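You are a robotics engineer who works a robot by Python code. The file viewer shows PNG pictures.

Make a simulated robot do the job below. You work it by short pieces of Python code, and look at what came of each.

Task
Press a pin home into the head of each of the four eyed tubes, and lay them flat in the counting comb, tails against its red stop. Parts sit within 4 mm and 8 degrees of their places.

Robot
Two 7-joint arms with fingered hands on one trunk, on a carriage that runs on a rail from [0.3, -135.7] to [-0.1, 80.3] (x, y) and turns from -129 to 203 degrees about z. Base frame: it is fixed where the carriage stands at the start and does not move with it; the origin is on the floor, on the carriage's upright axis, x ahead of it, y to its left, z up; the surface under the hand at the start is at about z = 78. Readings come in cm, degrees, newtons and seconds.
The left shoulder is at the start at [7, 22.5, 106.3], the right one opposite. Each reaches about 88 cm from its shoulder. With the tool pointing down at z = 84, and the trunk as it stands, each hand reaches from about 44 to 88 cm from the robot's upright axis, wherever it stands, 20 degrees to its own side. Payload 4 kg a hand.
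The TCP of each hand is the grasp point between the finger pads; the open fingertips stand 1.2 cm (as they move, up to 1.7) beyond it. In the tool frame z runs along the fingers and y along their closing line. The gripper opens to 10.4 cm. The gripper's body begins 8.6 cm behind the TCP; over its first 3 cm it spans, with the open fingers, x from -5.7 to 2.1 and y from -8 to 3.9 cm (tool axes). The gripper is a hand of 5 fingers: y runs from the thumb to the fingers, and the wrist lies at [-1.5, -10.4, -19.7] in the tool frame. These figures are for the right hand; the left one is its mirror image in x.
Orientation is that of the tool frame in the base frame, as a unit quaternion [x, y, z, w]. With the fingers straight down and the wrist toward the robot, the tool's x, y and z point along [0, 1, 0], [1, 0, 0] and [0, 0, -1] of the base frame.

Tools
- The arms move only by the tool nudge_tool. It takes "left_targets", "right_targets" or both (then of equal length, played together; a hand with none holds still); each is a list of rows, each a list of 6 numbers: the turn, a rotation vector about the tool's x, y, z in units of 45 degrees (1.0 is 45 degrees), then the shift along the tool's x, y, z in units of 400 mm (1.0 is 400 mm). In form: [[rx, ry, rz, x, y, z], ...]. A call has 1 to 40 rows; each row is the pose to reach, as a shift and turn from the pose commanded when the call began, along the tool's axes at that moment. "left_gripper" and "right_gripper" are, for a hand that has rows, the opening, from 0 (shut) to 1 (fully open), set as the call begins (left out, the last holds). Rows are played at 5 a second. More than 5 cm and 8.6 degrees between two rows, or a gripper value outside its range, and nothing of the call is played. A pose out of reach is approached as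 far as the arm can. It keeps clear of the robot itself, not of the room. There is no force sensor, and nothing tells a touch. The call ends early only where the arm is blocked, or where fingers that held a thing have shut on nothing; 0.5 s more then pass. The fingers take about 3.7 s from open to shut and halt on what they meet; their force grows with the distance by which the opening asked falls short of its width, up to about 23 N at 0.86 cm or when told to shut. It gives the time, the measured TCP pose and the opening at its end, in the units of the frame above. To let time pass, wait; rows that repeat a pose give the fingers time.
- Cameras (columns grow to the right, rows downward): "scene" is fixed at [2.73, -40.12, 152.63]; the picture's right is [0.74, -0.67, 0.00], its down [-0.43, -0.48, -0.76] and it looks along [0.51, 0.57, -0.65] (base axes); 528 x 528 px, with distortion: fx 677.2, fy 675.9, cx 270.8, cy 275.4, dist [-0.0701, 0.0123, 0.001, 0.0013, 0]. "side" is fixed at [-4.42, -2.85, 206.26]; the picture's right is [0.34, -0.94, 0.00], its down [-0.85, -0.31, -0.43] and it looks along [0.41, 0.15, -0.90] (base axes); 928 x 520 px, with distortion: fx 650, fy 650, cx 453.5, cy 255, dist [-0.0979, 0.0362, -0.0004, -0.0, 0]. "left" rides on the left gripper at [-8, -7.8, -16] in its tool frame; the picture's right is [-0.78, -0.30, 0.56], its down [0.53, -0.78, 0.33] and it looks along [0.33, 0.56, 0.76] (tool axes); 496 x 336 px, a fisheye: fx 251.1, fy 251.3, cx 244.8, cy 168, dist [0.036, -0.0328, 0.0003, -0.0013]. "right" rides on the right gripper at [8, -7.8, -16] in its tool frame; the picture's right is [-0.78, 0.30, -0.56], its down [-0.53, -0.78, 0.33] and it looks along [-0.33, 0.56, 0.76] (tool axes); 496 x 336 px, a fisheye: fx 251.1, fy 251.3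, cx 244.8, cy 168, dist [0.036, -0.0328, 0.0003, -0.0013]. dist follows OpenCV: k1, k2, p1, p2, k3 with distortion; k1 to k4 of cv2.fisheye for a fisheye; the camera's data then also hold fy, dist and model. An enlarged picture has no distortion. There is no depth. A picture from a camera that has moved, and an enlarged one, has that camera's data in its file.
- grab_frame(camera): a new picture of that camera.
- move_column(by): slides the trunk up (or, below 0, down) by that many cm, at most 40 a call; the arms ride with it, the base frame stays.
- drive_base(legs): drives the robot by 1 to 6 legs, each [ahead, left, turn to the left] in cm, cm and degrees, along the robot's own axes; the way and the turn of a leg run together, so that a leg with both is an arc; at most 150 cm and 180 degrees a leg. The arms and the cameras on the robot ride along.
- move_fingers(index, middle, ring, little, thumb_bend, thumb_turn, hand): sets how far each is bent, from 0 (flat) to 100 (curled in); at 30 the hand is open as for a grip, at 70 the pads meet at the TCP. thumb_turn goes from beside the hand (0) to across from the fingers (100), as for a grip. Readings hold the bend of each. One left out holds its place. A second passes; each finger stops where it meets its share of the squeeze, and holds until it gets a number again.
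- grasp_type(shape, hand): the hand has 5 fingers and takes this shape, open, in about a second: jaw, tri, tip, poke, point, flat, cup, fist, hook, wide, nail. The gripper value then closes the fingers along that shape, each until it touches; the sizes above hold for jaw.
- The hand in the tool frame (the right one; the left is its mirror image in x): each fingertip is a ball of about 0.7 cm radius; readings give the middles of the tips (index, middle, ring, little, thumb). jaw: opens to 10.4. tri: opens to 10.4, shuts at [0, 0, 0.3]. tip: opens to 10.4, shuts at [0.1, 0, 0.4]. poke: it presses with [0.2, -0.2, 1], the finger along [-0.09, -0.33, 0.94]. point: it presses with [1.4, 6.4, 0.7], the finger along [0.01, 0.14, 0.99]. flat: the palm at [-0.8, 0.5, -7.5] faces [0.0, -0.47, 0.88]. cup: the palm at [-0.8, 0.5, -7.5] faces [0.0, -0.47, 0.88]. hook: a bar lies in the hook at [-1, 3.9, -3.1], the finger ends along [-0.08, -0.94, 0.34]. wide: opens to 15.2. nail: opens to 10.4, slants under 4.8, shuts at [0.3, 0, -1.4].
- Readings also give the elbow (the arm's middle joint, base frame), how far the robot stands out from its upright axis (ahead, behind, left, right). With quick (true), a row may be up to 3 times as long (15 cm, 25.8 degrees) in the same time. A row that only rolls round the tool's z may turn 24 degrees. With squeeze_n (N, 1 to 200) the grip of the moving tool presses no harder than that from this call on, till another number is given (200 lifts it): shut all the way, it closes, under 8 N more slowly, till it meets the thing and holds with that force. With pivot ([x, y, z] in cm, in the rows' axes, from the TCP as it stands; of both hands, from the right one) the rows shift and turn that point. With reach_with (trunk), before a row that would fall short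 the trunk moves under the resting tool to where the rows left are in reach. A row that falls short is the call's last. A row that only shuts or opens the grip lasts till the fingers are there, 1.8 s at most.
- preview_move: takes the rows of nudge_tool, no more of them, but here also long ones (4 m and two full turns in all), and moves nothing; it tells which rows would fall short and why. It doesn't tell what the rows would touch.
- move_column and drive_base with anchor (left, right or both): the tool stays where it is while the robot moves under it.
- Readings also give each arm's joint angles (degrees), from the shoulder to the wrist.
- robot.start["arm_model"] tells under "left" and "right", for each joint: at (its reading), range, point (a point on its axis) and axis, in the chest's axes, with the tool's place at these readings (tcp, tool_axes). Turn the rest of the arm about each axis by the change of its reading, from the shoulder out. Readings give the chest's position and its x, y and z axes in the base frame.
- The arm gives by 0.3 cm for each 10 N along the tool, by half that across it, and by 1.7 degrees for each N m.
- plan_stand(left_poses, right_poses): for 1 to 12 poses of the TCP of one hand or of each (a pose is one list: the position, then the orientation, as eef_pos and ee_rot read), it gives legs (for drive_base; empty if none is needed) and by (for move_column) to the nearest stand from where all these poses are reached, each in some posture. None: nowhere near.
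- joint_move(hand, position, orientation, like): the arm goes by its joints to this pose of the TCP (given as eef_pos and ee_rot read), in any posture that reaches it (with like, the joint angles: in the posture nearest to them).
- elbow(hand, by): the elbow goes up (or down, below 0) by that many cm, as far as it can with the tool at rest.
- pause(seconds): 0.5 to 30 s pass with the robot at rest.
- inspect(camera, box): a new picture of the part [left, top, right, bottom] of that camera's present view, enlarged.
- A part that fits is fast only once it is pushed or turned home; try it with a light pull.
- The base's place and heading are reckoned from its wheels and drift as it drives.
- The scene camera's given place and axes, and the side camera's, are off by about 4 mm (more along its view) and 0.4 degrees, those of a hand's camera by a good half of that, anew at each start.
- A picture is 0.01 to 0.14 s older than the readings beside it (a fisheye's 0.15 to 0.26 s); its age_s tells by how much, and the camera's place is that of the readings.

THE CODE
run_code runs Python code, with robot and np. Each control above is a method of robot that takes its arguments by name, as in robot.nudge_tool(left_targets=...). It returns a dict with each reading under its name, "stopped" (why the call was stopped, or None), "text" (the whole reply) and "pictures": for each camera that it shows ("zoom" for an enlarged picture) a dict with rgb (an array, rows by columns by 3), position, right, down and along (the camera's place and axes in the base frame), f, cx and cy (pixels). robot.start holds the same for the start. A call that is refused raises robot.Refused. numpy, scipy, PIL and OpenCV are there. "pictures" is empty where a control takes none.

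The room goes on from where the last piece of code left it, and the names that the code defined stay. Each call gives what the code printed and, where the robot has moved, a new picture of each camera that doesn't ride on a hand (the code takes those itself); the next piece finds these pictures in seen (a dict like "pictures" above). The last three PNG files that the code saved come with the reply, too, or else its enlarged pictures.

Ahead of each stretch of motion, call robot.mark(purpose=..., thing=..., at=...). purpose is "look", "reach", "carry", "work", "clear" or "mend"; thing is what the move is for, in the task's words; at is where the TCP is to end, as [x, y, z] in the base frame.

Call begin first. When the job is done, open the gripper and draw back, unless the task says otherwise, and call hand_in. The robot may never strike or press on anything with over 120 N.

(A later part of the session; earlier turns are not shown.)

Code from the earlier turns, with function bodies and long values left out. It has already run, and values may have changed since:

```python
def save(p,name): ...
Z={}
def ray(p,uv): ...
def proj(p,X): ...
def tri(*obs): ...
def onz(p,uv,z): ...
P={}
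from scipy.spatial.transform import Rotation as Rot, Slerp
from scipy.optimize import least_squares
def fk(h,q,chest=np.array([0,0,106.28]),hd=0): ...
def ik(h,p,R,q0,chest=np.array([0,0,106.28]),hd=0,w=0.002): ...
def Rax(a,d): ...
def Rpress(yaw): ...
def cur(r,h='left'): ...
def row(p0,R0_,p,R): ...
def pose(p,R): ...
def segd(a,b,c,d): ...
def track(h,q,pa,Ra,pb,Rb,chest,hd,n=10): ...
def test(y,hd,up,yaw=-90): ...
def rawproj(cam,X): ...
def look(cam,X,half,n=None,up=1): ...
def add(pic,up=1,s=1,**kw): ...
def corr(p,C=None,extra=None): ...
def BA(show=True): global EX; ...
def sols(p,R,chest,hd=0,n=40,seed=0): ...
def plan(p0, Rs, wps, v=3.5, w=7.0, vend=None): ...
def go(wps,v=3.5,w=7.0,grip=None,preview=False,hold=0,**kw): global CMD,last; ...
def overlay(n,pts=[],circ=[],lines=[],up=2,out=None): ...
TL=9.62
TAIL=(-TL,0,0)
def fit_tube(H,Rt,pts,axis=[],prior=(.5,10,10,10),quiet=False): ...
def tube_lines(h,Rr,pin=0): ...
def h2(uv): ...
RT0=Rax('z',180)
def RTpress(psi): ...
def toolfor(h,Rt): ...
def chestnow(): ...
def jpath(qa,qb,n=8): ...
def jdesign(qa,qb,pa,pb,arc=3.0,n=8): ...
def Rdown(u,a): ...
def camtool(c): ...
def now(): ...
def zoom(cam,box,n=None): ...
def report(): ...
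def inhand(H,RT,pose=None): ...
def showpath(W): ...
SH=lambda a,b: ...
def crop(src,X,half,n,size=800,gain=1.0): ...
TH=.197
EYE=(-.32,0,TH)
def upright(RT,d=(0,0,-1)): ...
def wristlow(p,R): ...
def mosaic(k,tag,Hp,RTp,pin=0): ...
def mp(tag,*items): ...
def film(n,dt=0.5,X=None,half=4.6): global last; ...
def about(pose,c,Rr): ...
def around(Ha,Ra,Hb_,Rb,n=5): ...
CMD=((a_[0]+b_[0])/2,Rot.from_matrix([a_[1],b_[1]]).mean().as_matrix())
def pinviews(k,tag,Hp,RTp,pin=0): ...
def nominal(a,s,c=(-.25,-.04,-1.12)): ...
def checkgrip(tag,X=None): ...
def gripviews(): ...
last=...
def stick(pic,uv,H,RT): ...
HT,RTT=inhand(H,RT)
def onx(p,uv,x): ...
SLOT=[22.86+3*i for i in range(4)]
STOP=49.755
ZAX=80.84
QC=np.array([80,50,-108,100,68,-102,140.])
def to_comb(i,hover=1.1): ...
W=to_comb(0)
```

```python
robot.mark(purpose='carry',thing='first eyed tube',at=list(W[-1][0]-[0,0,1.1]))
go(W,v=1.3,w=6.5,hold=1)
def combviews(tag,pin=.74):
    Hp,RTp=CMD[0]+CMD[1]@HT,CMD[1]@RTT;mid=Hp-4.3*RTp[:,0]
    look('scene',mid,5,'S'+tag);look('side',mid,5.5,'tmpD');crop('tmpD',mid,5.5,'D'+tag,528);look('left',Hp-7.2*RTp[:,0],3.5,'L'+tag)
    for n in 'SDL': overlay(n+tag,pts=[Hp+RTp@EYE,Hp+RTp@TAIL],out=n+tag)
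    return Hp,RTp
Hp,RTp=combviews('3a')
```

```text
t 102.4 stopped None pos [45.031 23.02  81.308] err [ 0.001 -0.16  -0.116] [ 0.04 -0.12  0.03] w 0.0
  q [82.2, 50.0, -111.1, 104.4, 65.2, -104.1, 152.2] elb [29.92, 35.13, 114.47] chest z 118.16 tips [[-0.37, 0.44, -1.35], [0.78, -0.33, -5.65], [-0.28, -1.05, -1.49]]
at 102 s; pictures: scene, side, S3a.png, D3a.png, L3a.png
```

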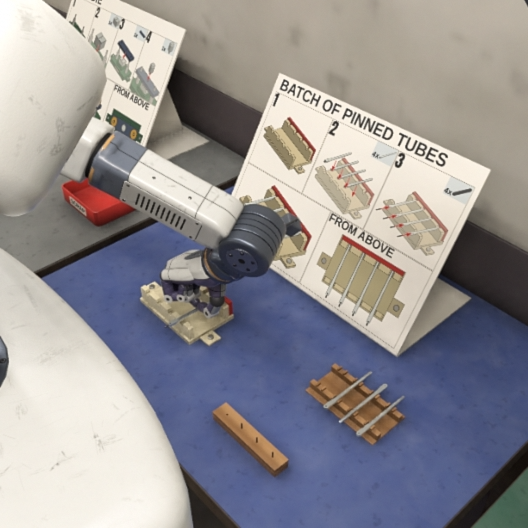

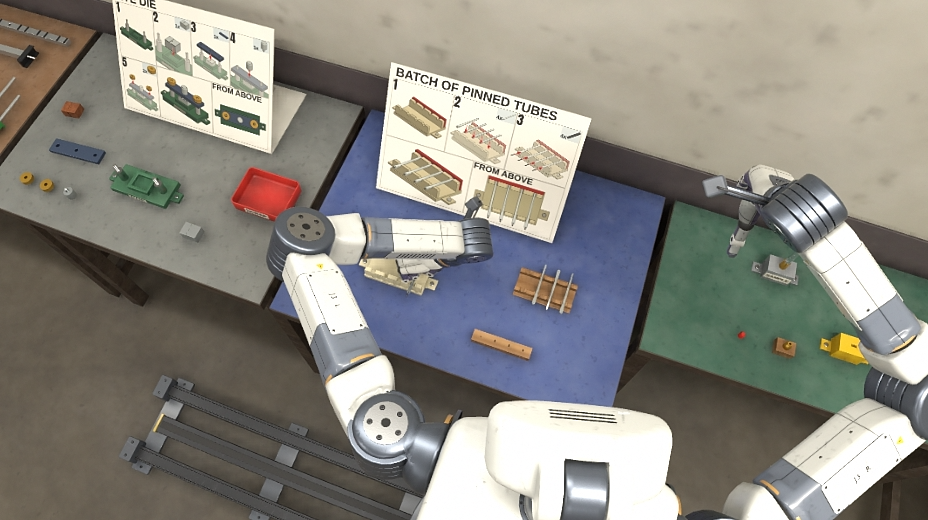

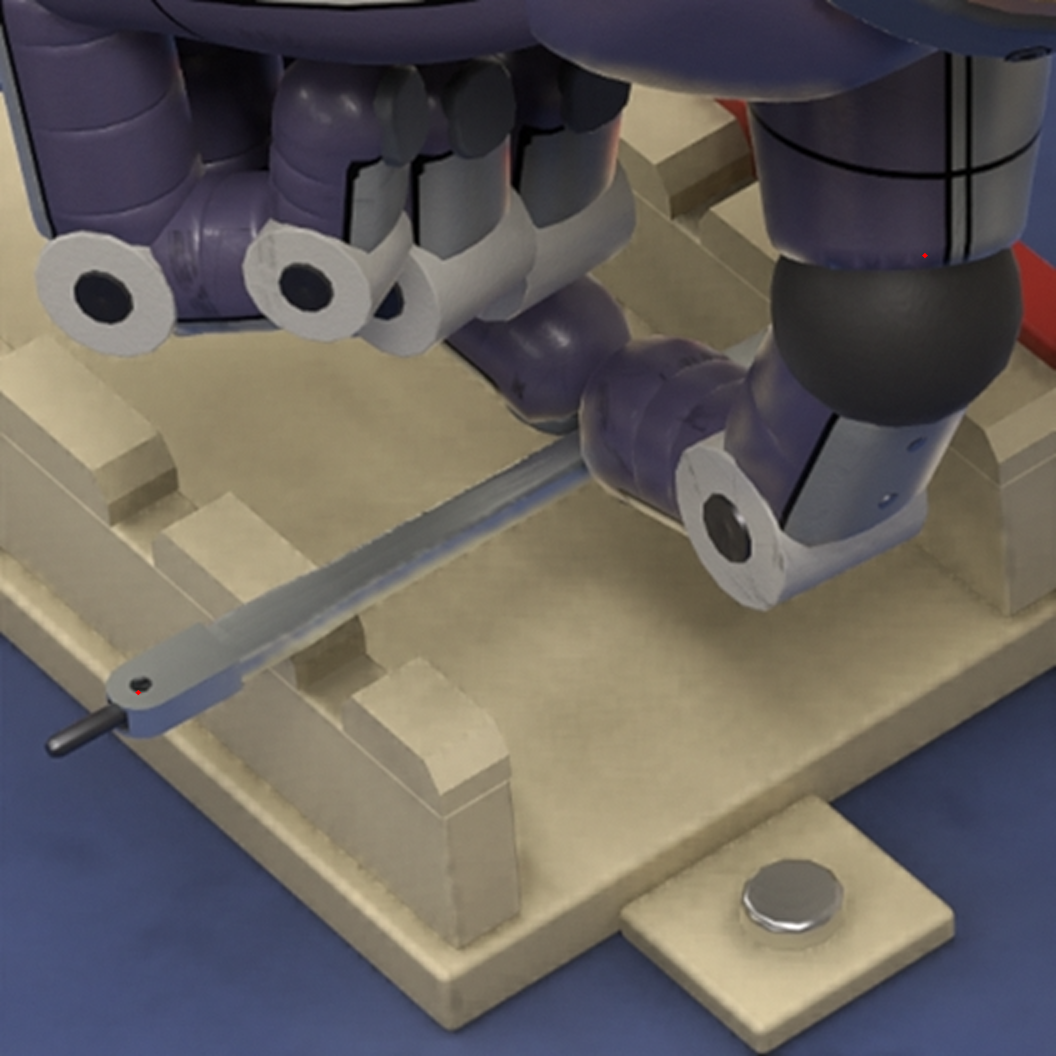

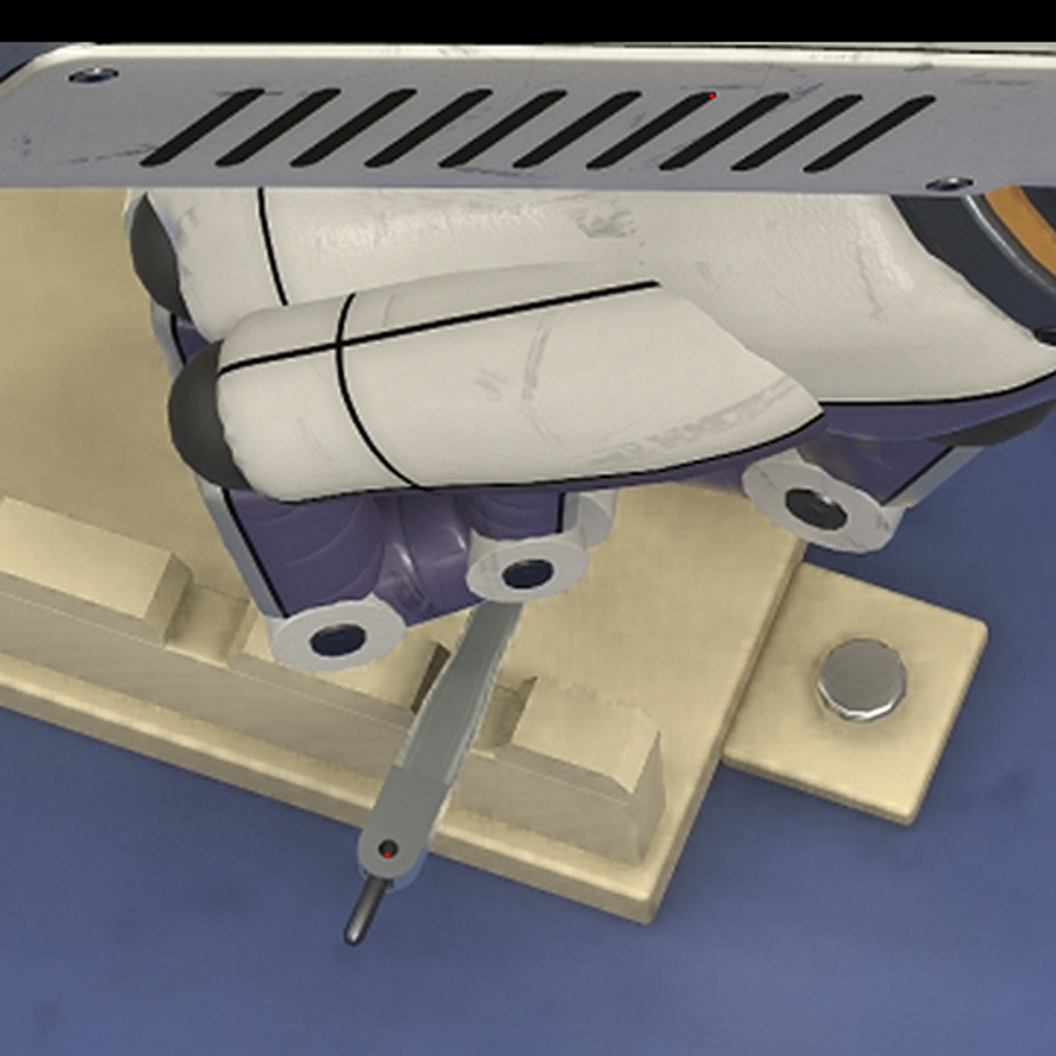

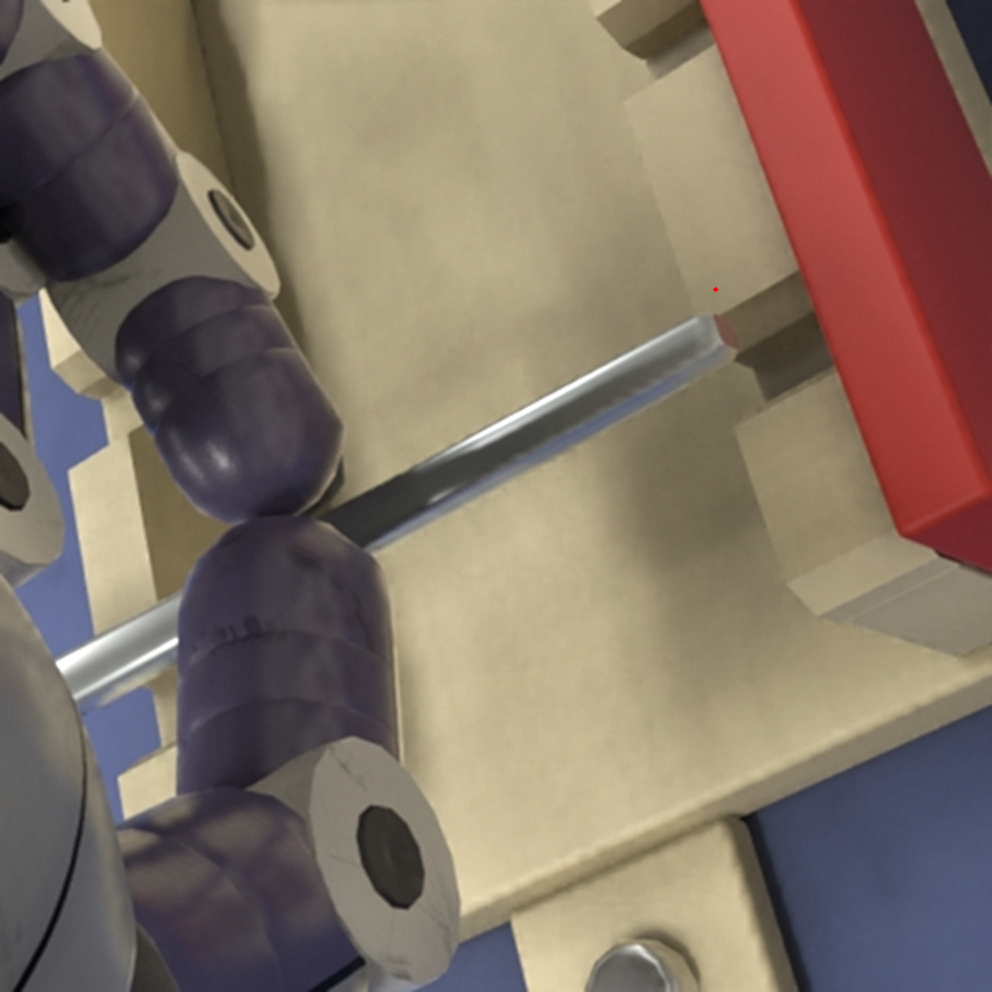

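```python
def refine(n,obs):
    c=Z[n];t=c['tool'][0]
    def mk(x):
        Re=Rot.from_rotvec(np.radians(x[3:])).as_matrix();q=dict(c);q.update(position=t+Re@(c['position']-t)+x[:3],right=Re@c['right'],down=Re@c['down'],along=Re@c['along']);return q
    s=least_squares(lambda x:np.concatenate([(proj(corr(mk(x)),np.array(X))-h2(uv))/1.5 for X,uv in obs]+[x[:3]/.15,x[3:]/.2]),np.zeros(6))
    print('cam refine',s.x,s.fun[:-6].round(1));Z[n]=mk(s.x)
refine('L3a',[((49.77,20.96,81.47),(903,534)),((48.72,22.43,81.24),(735,428)),((48.72,25.43,81.24),(623,104)),((42.82,25.31,81.24),(129,433)),((42.02,25.31,81.24),(67,471)),((42.02,22.31,81.24),(117,778))])
H,RT=fit_tube(Hp,RTp,[(EYE,'S3a',h2((141,685)),1),(EYE,'D3a',h2((388,849)),1),(TAIL,'L3a',h2((726,333)),2),(SH(1,1),'S3a',h2((241,661)),1.5),(SH(-1,1),'S3a',h2((205,623)),1.5),(SH(1,-1),'S3a',h2((242,686)),1.5),(SH(1,1),'D3a',h2((448,783)),1.5),(SH(-1,1),'D3a',h2((392,765)),1.5)],[('L3a',h2((400,506)),2),('L3a',h2((120,656)),2),('S3a',h2((540,478)),1.5),('D3a',h2((490,625)),1.5)],prior=(1,10,10,10))
HT,RTT=inhand(H,RT);print('stick',stick('S3a',h2((49,750)),H,RT),stick('D3a',h2((350,943)),H,RT))
```

```text
cam refine [ 0.008  0.092  0.297  0.09  -0.017 -0.107] [ 0.4  1.7 -0.5 -0.9 -0.  -1.  -0.9  0.2  0.3  0.   0.5 -0.4]
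res [ 0.   0.5 -0.6 -0.5  0.4 -0.8 -0.5 -0.3 -1.4 -0.7  0.4  0.8  0.4  0.6  0.3 -0.9 -1.1 -2.2  1.9 -0.6] sd [0.02 0.03 0.04 3.61 0.54 0.31]
mouth [39.847 22.901 81.959] axis [-0.998  0.037 -0.041] top [-0.043 -0.059  0.997] tail [49.453 22.547 82.355]
in hand: mouth [5.212 0.202 0.109] axis [0.978 0.121 0.168] top [ 0.169 -0.002 -0.986] at x=0 [ 0.    -0.444 -0.784]
stick (np.float64(0.6950000000000001), np.float64(1.8058836625710462)) (np.float64(0.71), np.float64(1.4918337390632679))
at 102 s; pictures: none, as the robot has not moved
```

```python
Z['L3a']['position']=Z['L3a']['position']-[0,0,.18]
H,RT=fit_tube(Hp,RTp,[(EYE,'S3a',h2((141,685)),1),(EYE,'D3a',h2((388,849)),1),(TAIL,'L3a',h2((726,333)),2),(SH(1,1),'S3a',h2((241,661)),1.5),(SH(-1,1),'S3a',h2((205,623)),1.5),(SH(1,-1),'S3a',h2((242,686)),1.5),(SH(1,1),'D3a',h2((448,783)),1.5),(SH(-1,1),'D3a',h2((392,765)),1.5)],[('L3a',h2((400,506)),2),('L3a',h2((120,656)),2),('S3a',h2((540,478)),1.5),('D3a',h2((490,625)),1.5)],prior=(1,10,10,10))
HT,RTT=inhand(H,RT)
Hc=np.array([STOP-.3-TL,SLOT[0],ZAX]);RTc=upright(RT,(-1,0,0))
go([toolfor(Hc+[0,0,.75],RTc),toolfor(Hc+[0,0,.03],RTc)],v=.25,w=1.5,hold=2)
Hp,RTp=combviews('3b')
```

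```text
res [ 0.   0.1 -0.6 -0.7 -0.  -0.5 -0.4 -0.2 -1.2 -0.5  0.4  1.1  0.4  0.6  0.4 -0.9 -0.2 -0.4  0.1 -1.1] sd [0.02 0.03 0.04 3.55 0.55 0.32]
mouth [39.845 22.899 81.974] axis [-0.999  0.038 -0.024] top [-0.026 -0.046  0.999] tail [49.455 22.528 82.209]
in hand: mouth [5.217 0.2   0.096] axis [0.981 0.124 0.151] top [ 0.151  0.01  -0.988] at x=0 [ 0.    -0.458 -0.71 ]
t 104.5 stopped None pos [45.058 23.303 80.279] err [ 0.068 -0.037  0.084] [0.17 0.08 0.07] w 0.0
  q [80.6, 48.8, -110.8, 101.1, 66.6, -103.9, 152.1] elb [30.18, 34.78, 113.5] chest z 118.16 tips [[-0.43, 0.38, -1.24], [0.78, -0.33, -5.65], [-0.18, -1.14, -1.55]]
at 105 s; pictures: scene, side, S3b.png, D3b.png, L3b.png
```

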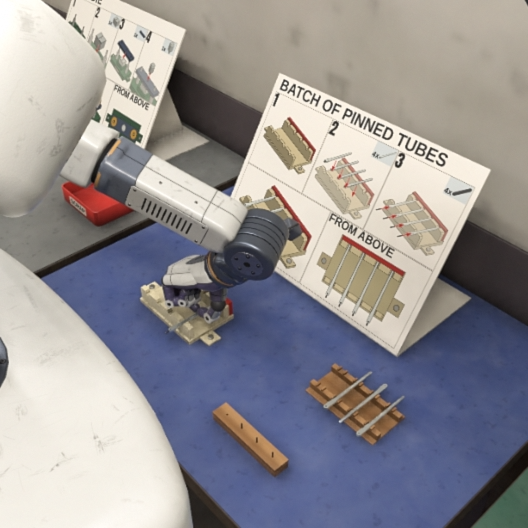

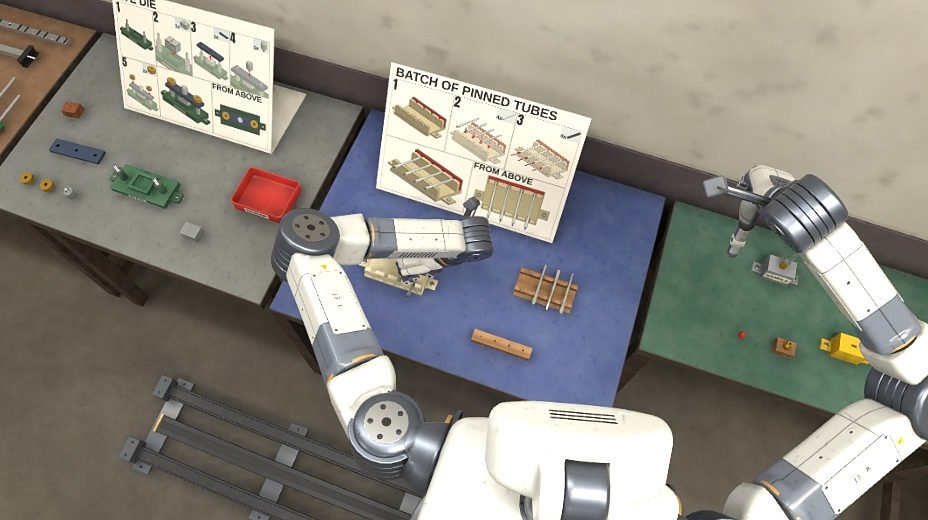

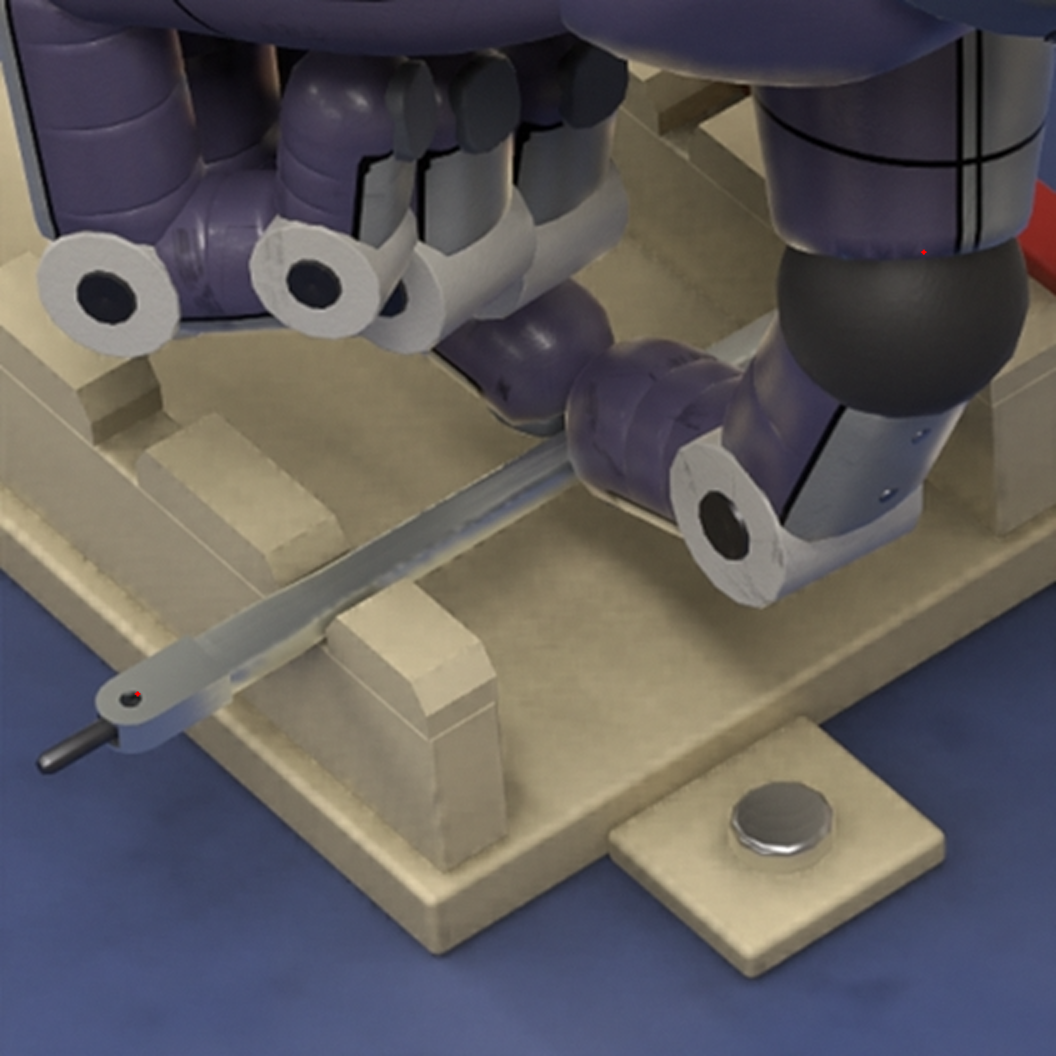

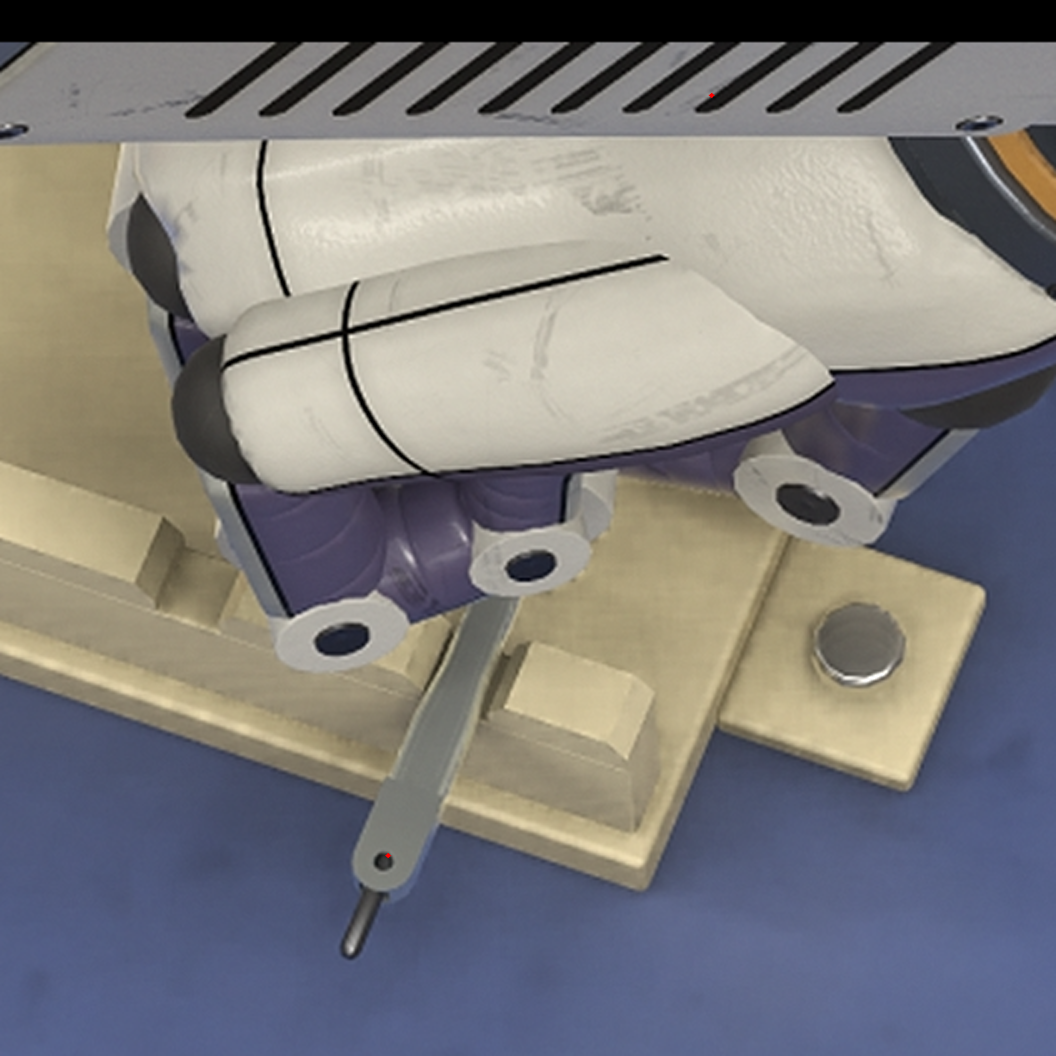

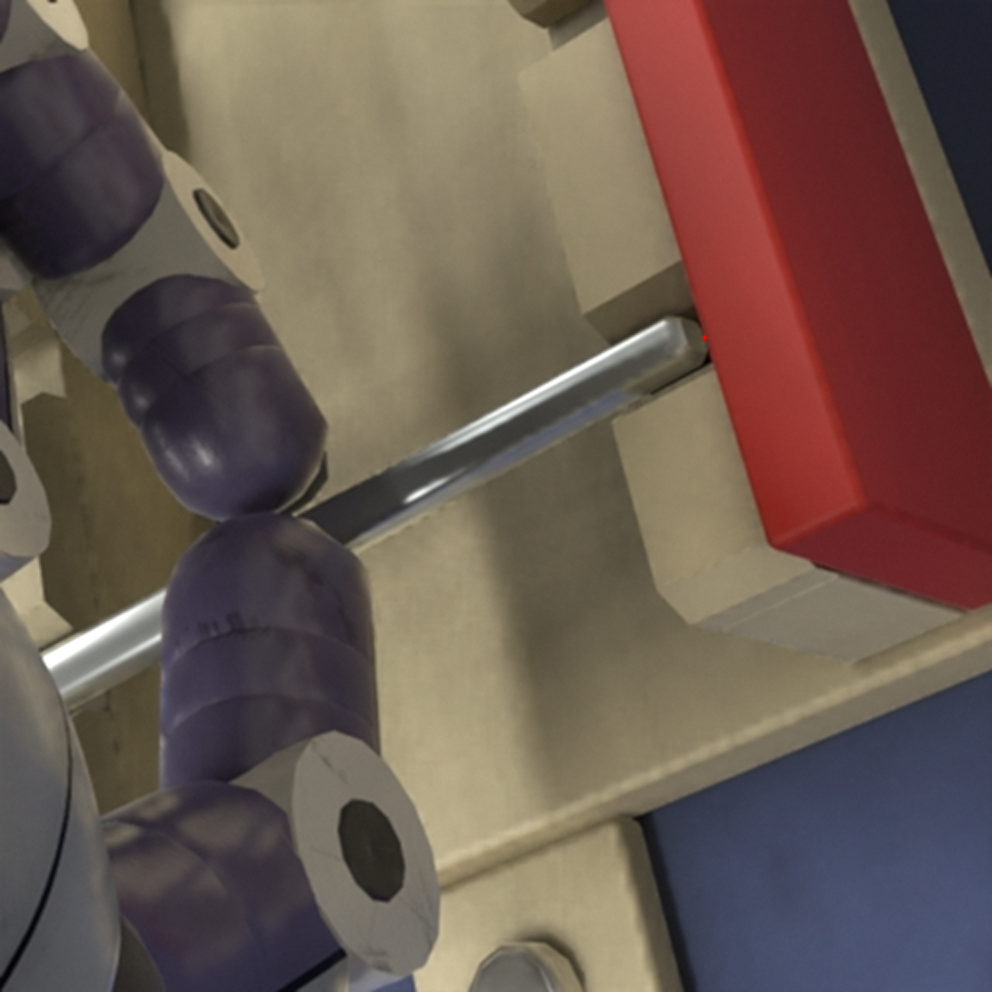

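```python
def nominal(s,c=(-.3,-.3,-.78),ax=(.985,.09,.15)):
    ax=np.array(ax)/np.linalg.norm(ax);top=np.array([ax[2],0,-ax[0]]);top/=np.linalg.norm(top)
    return np.array(c)+s*ax,np.array([ax,np.cross(top,ax),top]).T
robot.mark(purpose='clear',thing='first eyed tube',at=list(CMD[0]+[0,0,3]))
go([CMD],grip=0.135)
HT,RTT=nominal(5.5)
H2=np.array([P['eye2'][0]-.32,P['eye2'][1],P['eye2'][2]-TH]);pg,Rg=toolfor(H2,RT0)
robot.mark(purpose='reach',thing='second eyed tube',at=list(pg))
W=[(CMD[0]+[0,0,2.5],CMD[1]),((CMD[0]+pg)/2+[0,0,5],Rg),(pg+[0,0,3],Rg),(pg+[0,0,.9],Rg)]
go(W,v=2.6,hold=2)
def rackviews(tag,H,RT):
    p,R=CMD;X=p+R@[-.25,0,-.8];tips=np.array(last['left_fingertips'])
    look('scene',X,4.5,'S'+tag);look('left',X,4,'L'+tag)
    for n in 'SL': overlay(n+tag,circ=[(p+R@tips[i],.73 if i<4 else .8) for i in(0,4)],lines=tube_lines(H,RT),pts=[P[k] for k in P if k[:4]=='rail'],out=n+tag)
look('scene',[44.5,23.5,80.8],5.5,'chk1',2)
rackviews('4a',H2,RT0)
```

```text
t 105.9 stopped None pos [44.969 23.287 80.216] err [-0.021 -0.053  0.021] [0.12 0.1  0.19] w 1.39
  q [80.6, 48.9, -110.8, 101.1, 66.5, -103.8, 152.1] elb [30.05, 34.94, 113.68] chest z 118.16 tips [[-0.33, 1.54, -1.37], [0.67, -0.44, -4.78], [-0.2, -1.51, -1.51]]
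t 109.4 stopped None pos [52.417 -1.918 79.901] err [ 0.026 -0.041  0.119] [0.03 0.11 0.24] w 1.38
  q [82.6, 7.6, -113.1, 70.6, 85.2, -102.4, 157.6] elb [40.67, 13.01, 113.1] chest z 118.22 tips [[-0.33, 1.54, -1.37], [0.67, -0.44, -4.78], [-0.2, -1.51, -1.51]]
at 109 s; pictures: scene, side, chk1.png, S4a.png, L4a.png
```

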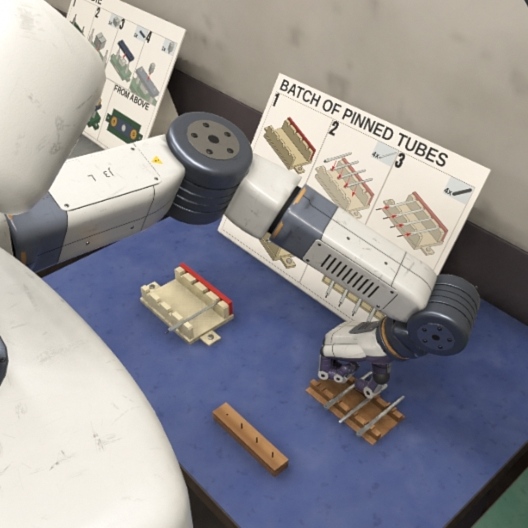

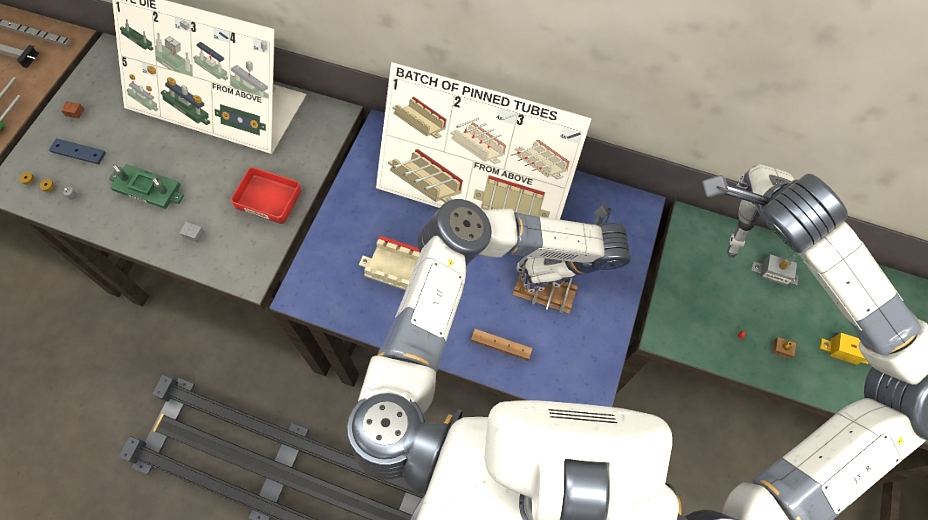

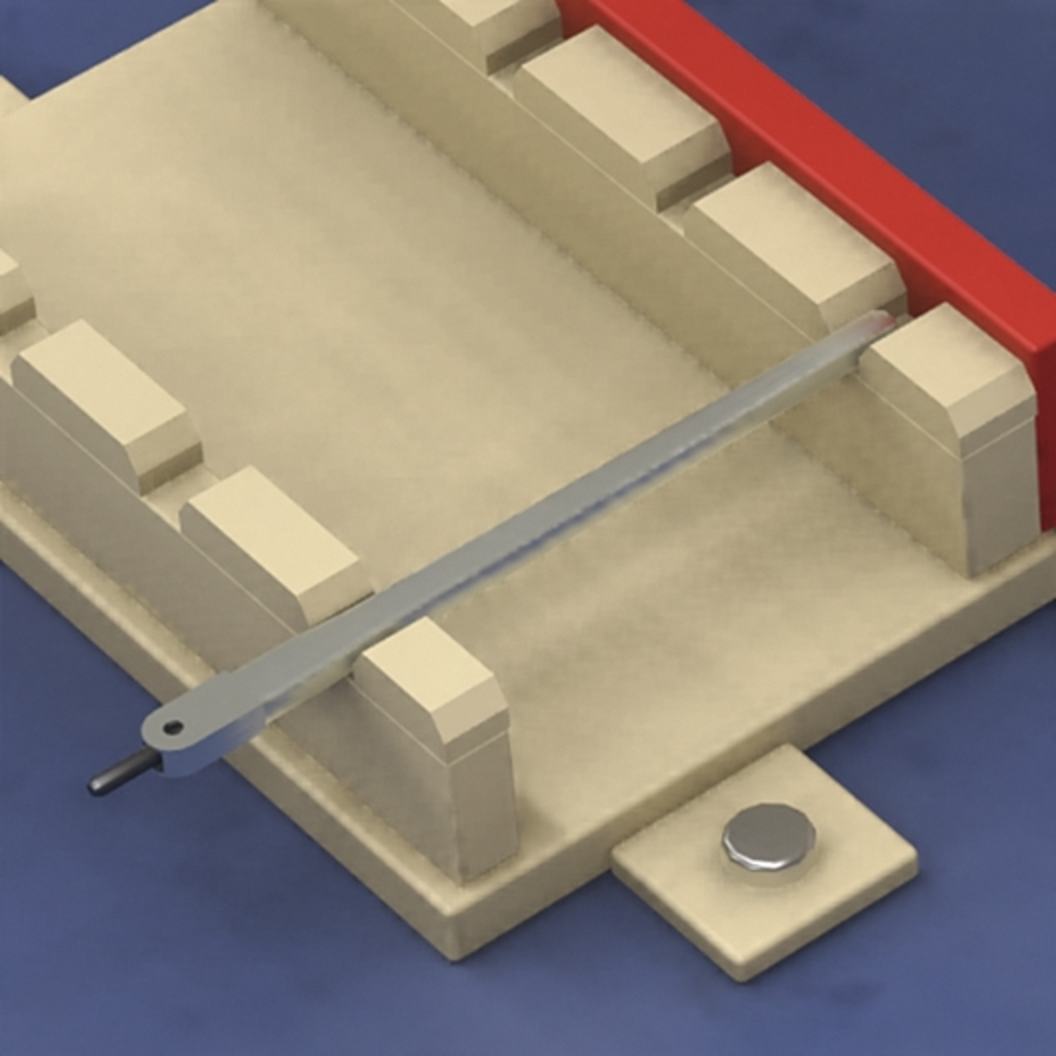

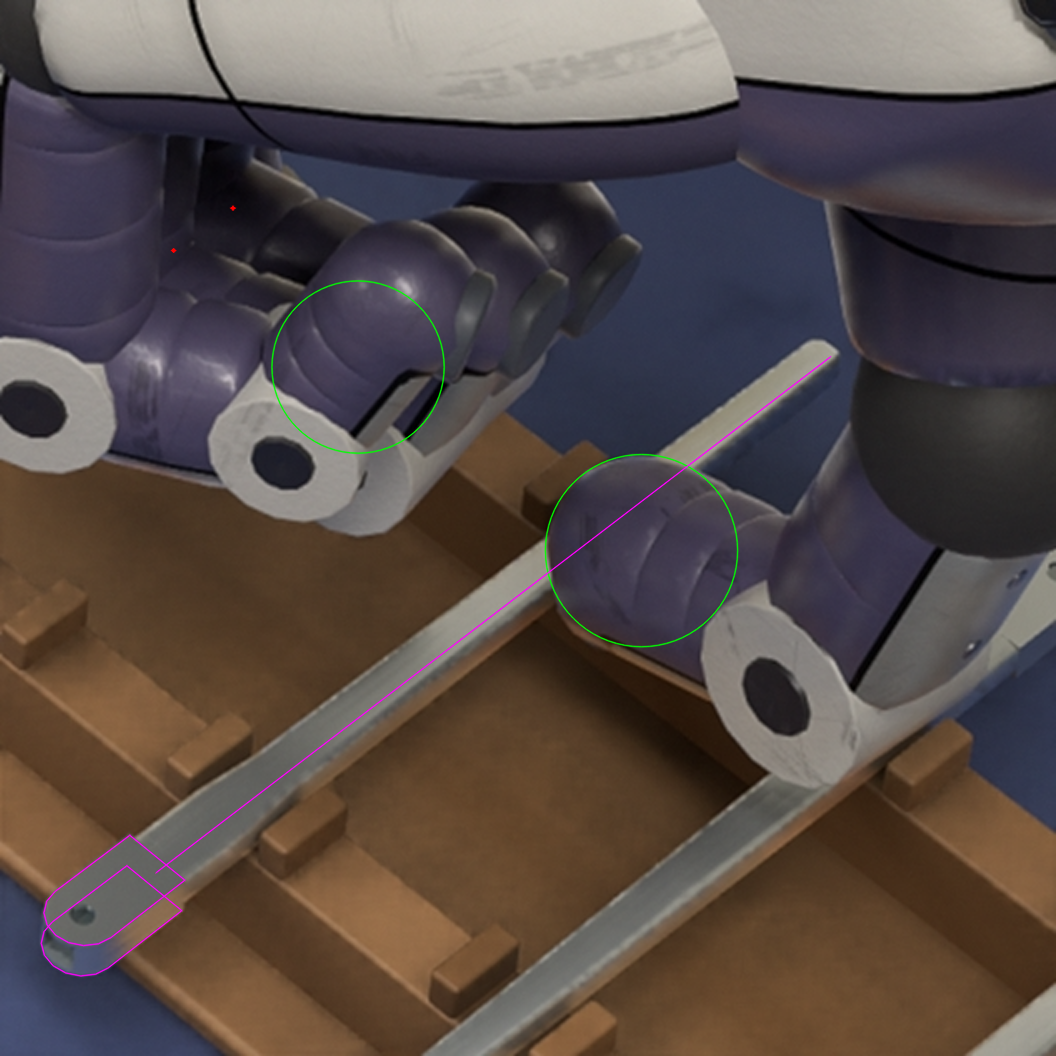

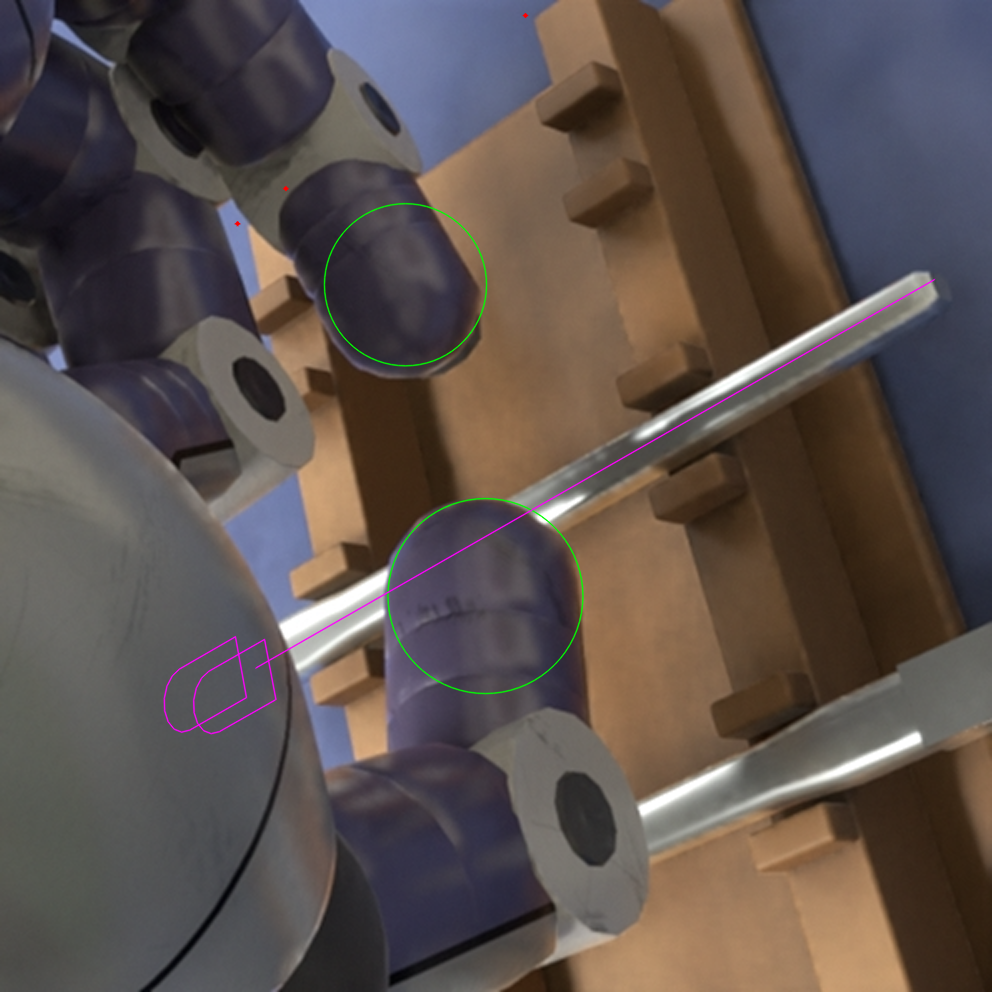

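```python
go([(pg-[0,0,.05],Rg)],v=.4)
go([CMD],grip=0.0,squeeze_n=5)
rackviews('r2',H2,RT0)
print(last['left_fingertips'])
```

```text
t 110.8 stopped None pos [52.578 -1.888 78.908] err [ 0.187 -0.01   0.076] [0.06 0.02 0.33] w 1.38
  q [81.5, 7.1, -113.4, 69.4, 84.5, -101.7, 157.3] elb [40.55, 12.94, 112.25] chest z 118.22 tips [[-0.33, 1.54, -1.37], [0.67, -0.44, -4.78], [-0.2, -1.51, -1.51]]
t 112.1 stopped None pos [52.383 -1.913 78.936] err [-0.008 -0.035  0.104] [ 0.09 -0.12  0.25] w 0.02
  q [81.6, 7.2, -113.4, 69.5, 84.5, -101.8, 157.3] elb [40.47, 12.73, 112.33] chest z 118.22 tips [[-0.48, 0.5, -1.4], [0.8, -0.41, -5.32], [-0.31, -1.06, -1.51]]
[[-0.48, 0.5, -1.4], [0.8, -0.41, -5.32], [2.46, -0.9, -5.98], [3.64, -0.71, -6.61], [-0.31, -1.06, -1.51]]
at 112 s; pictures: scene, side, Sr2.png, Lr2.png
```

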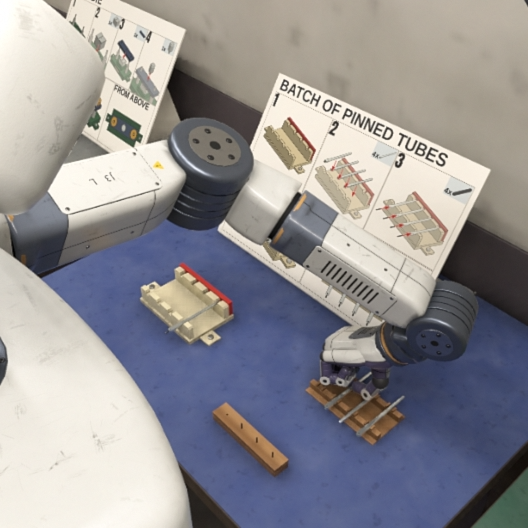

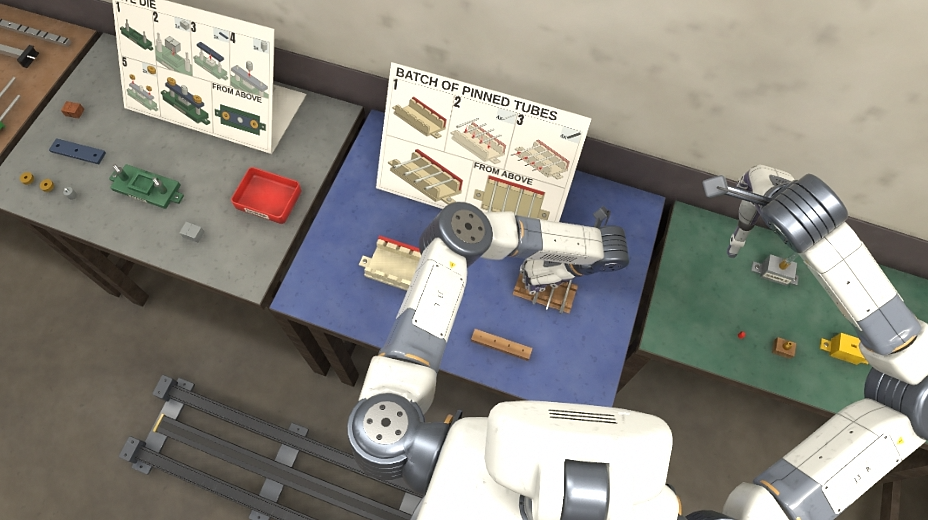

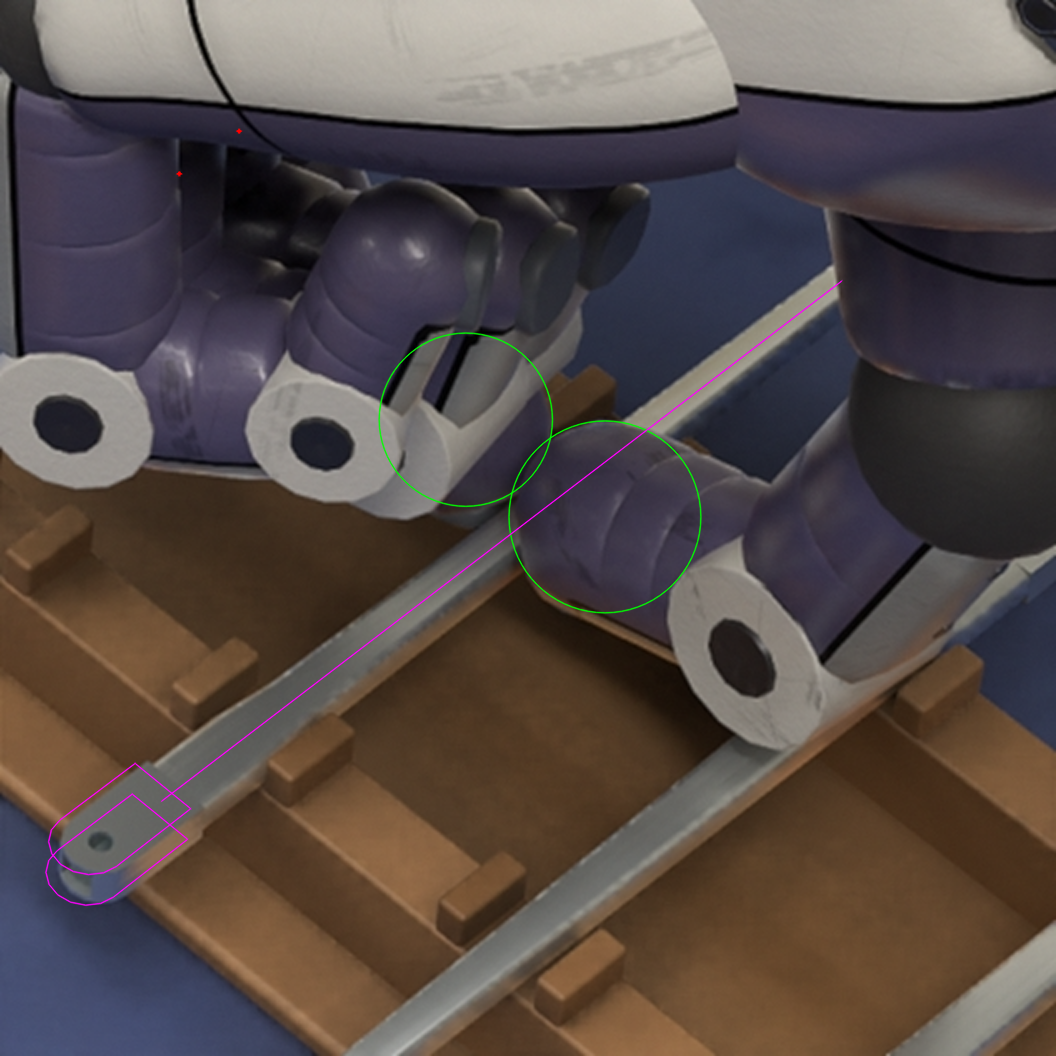

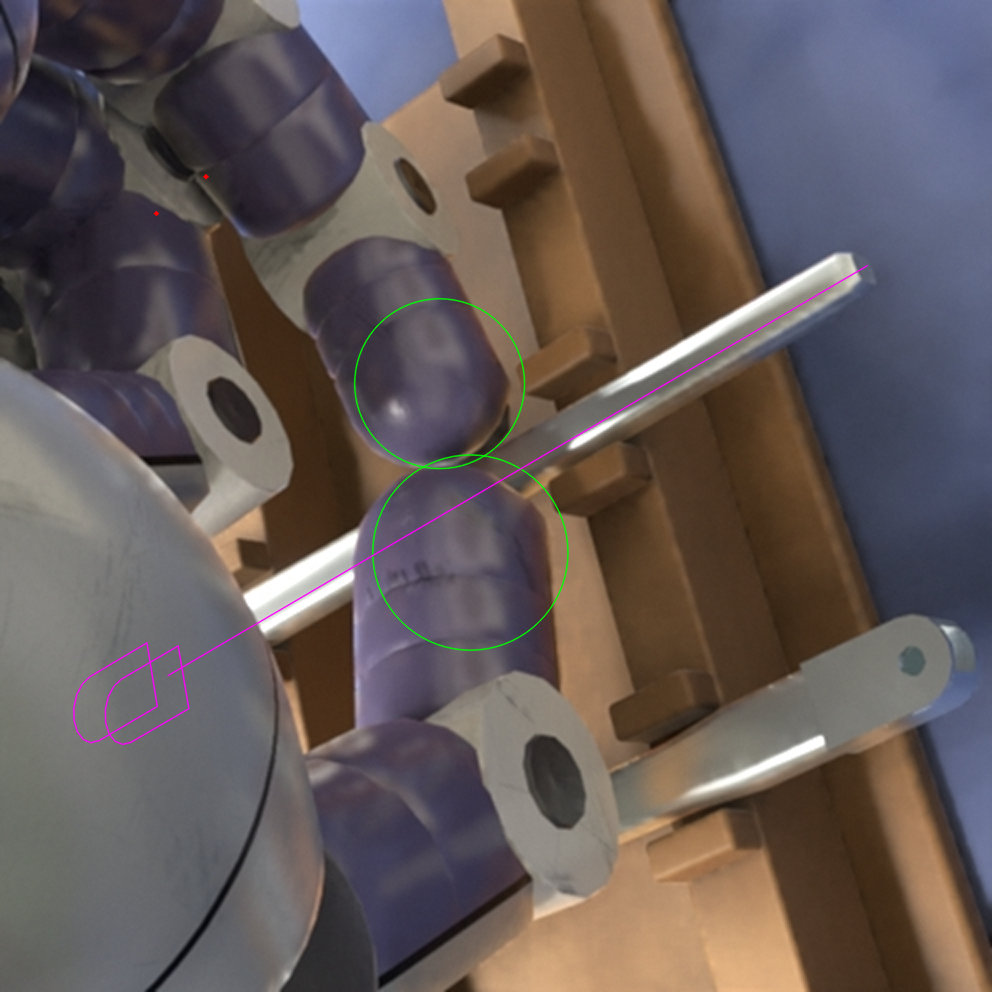

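```python
PSI=-100
pp,Rp=toolfor(P['pin2t']+[0,0,1.6],RTpress(PSI))
robot.mark(purpose='carry',thing='second eyed tube',at=[float(x) for x in pp])
up=(CMD[0]+[0,0,3.2],CMD[1])
go([up],v=.8,hold=1)
Hp,RTp=CMD[0]+CMD[1]@HT,CMD[1]@RTT
rackviews('r2',Hp,RTp)
```

```text
t 113.9 stopped None pos [52.35  -1.838 82.102] err [-0.04  0.04  0.07] [0.12 0.01 0.25] w 0.02
  q [84.3, 8.8, -111.5, 73.2, 85.9, -104.6, 158.2] elb [40.56, 13.65, 113.92] chest z 118.22 tips [[-0.39, 0.47, -1.43], [0.8, -0.23, -5.68], [-0.31, -1.06, -1.51]]
at 114 s; pictures: scene, side, Sr2.png, Lr2.png
```

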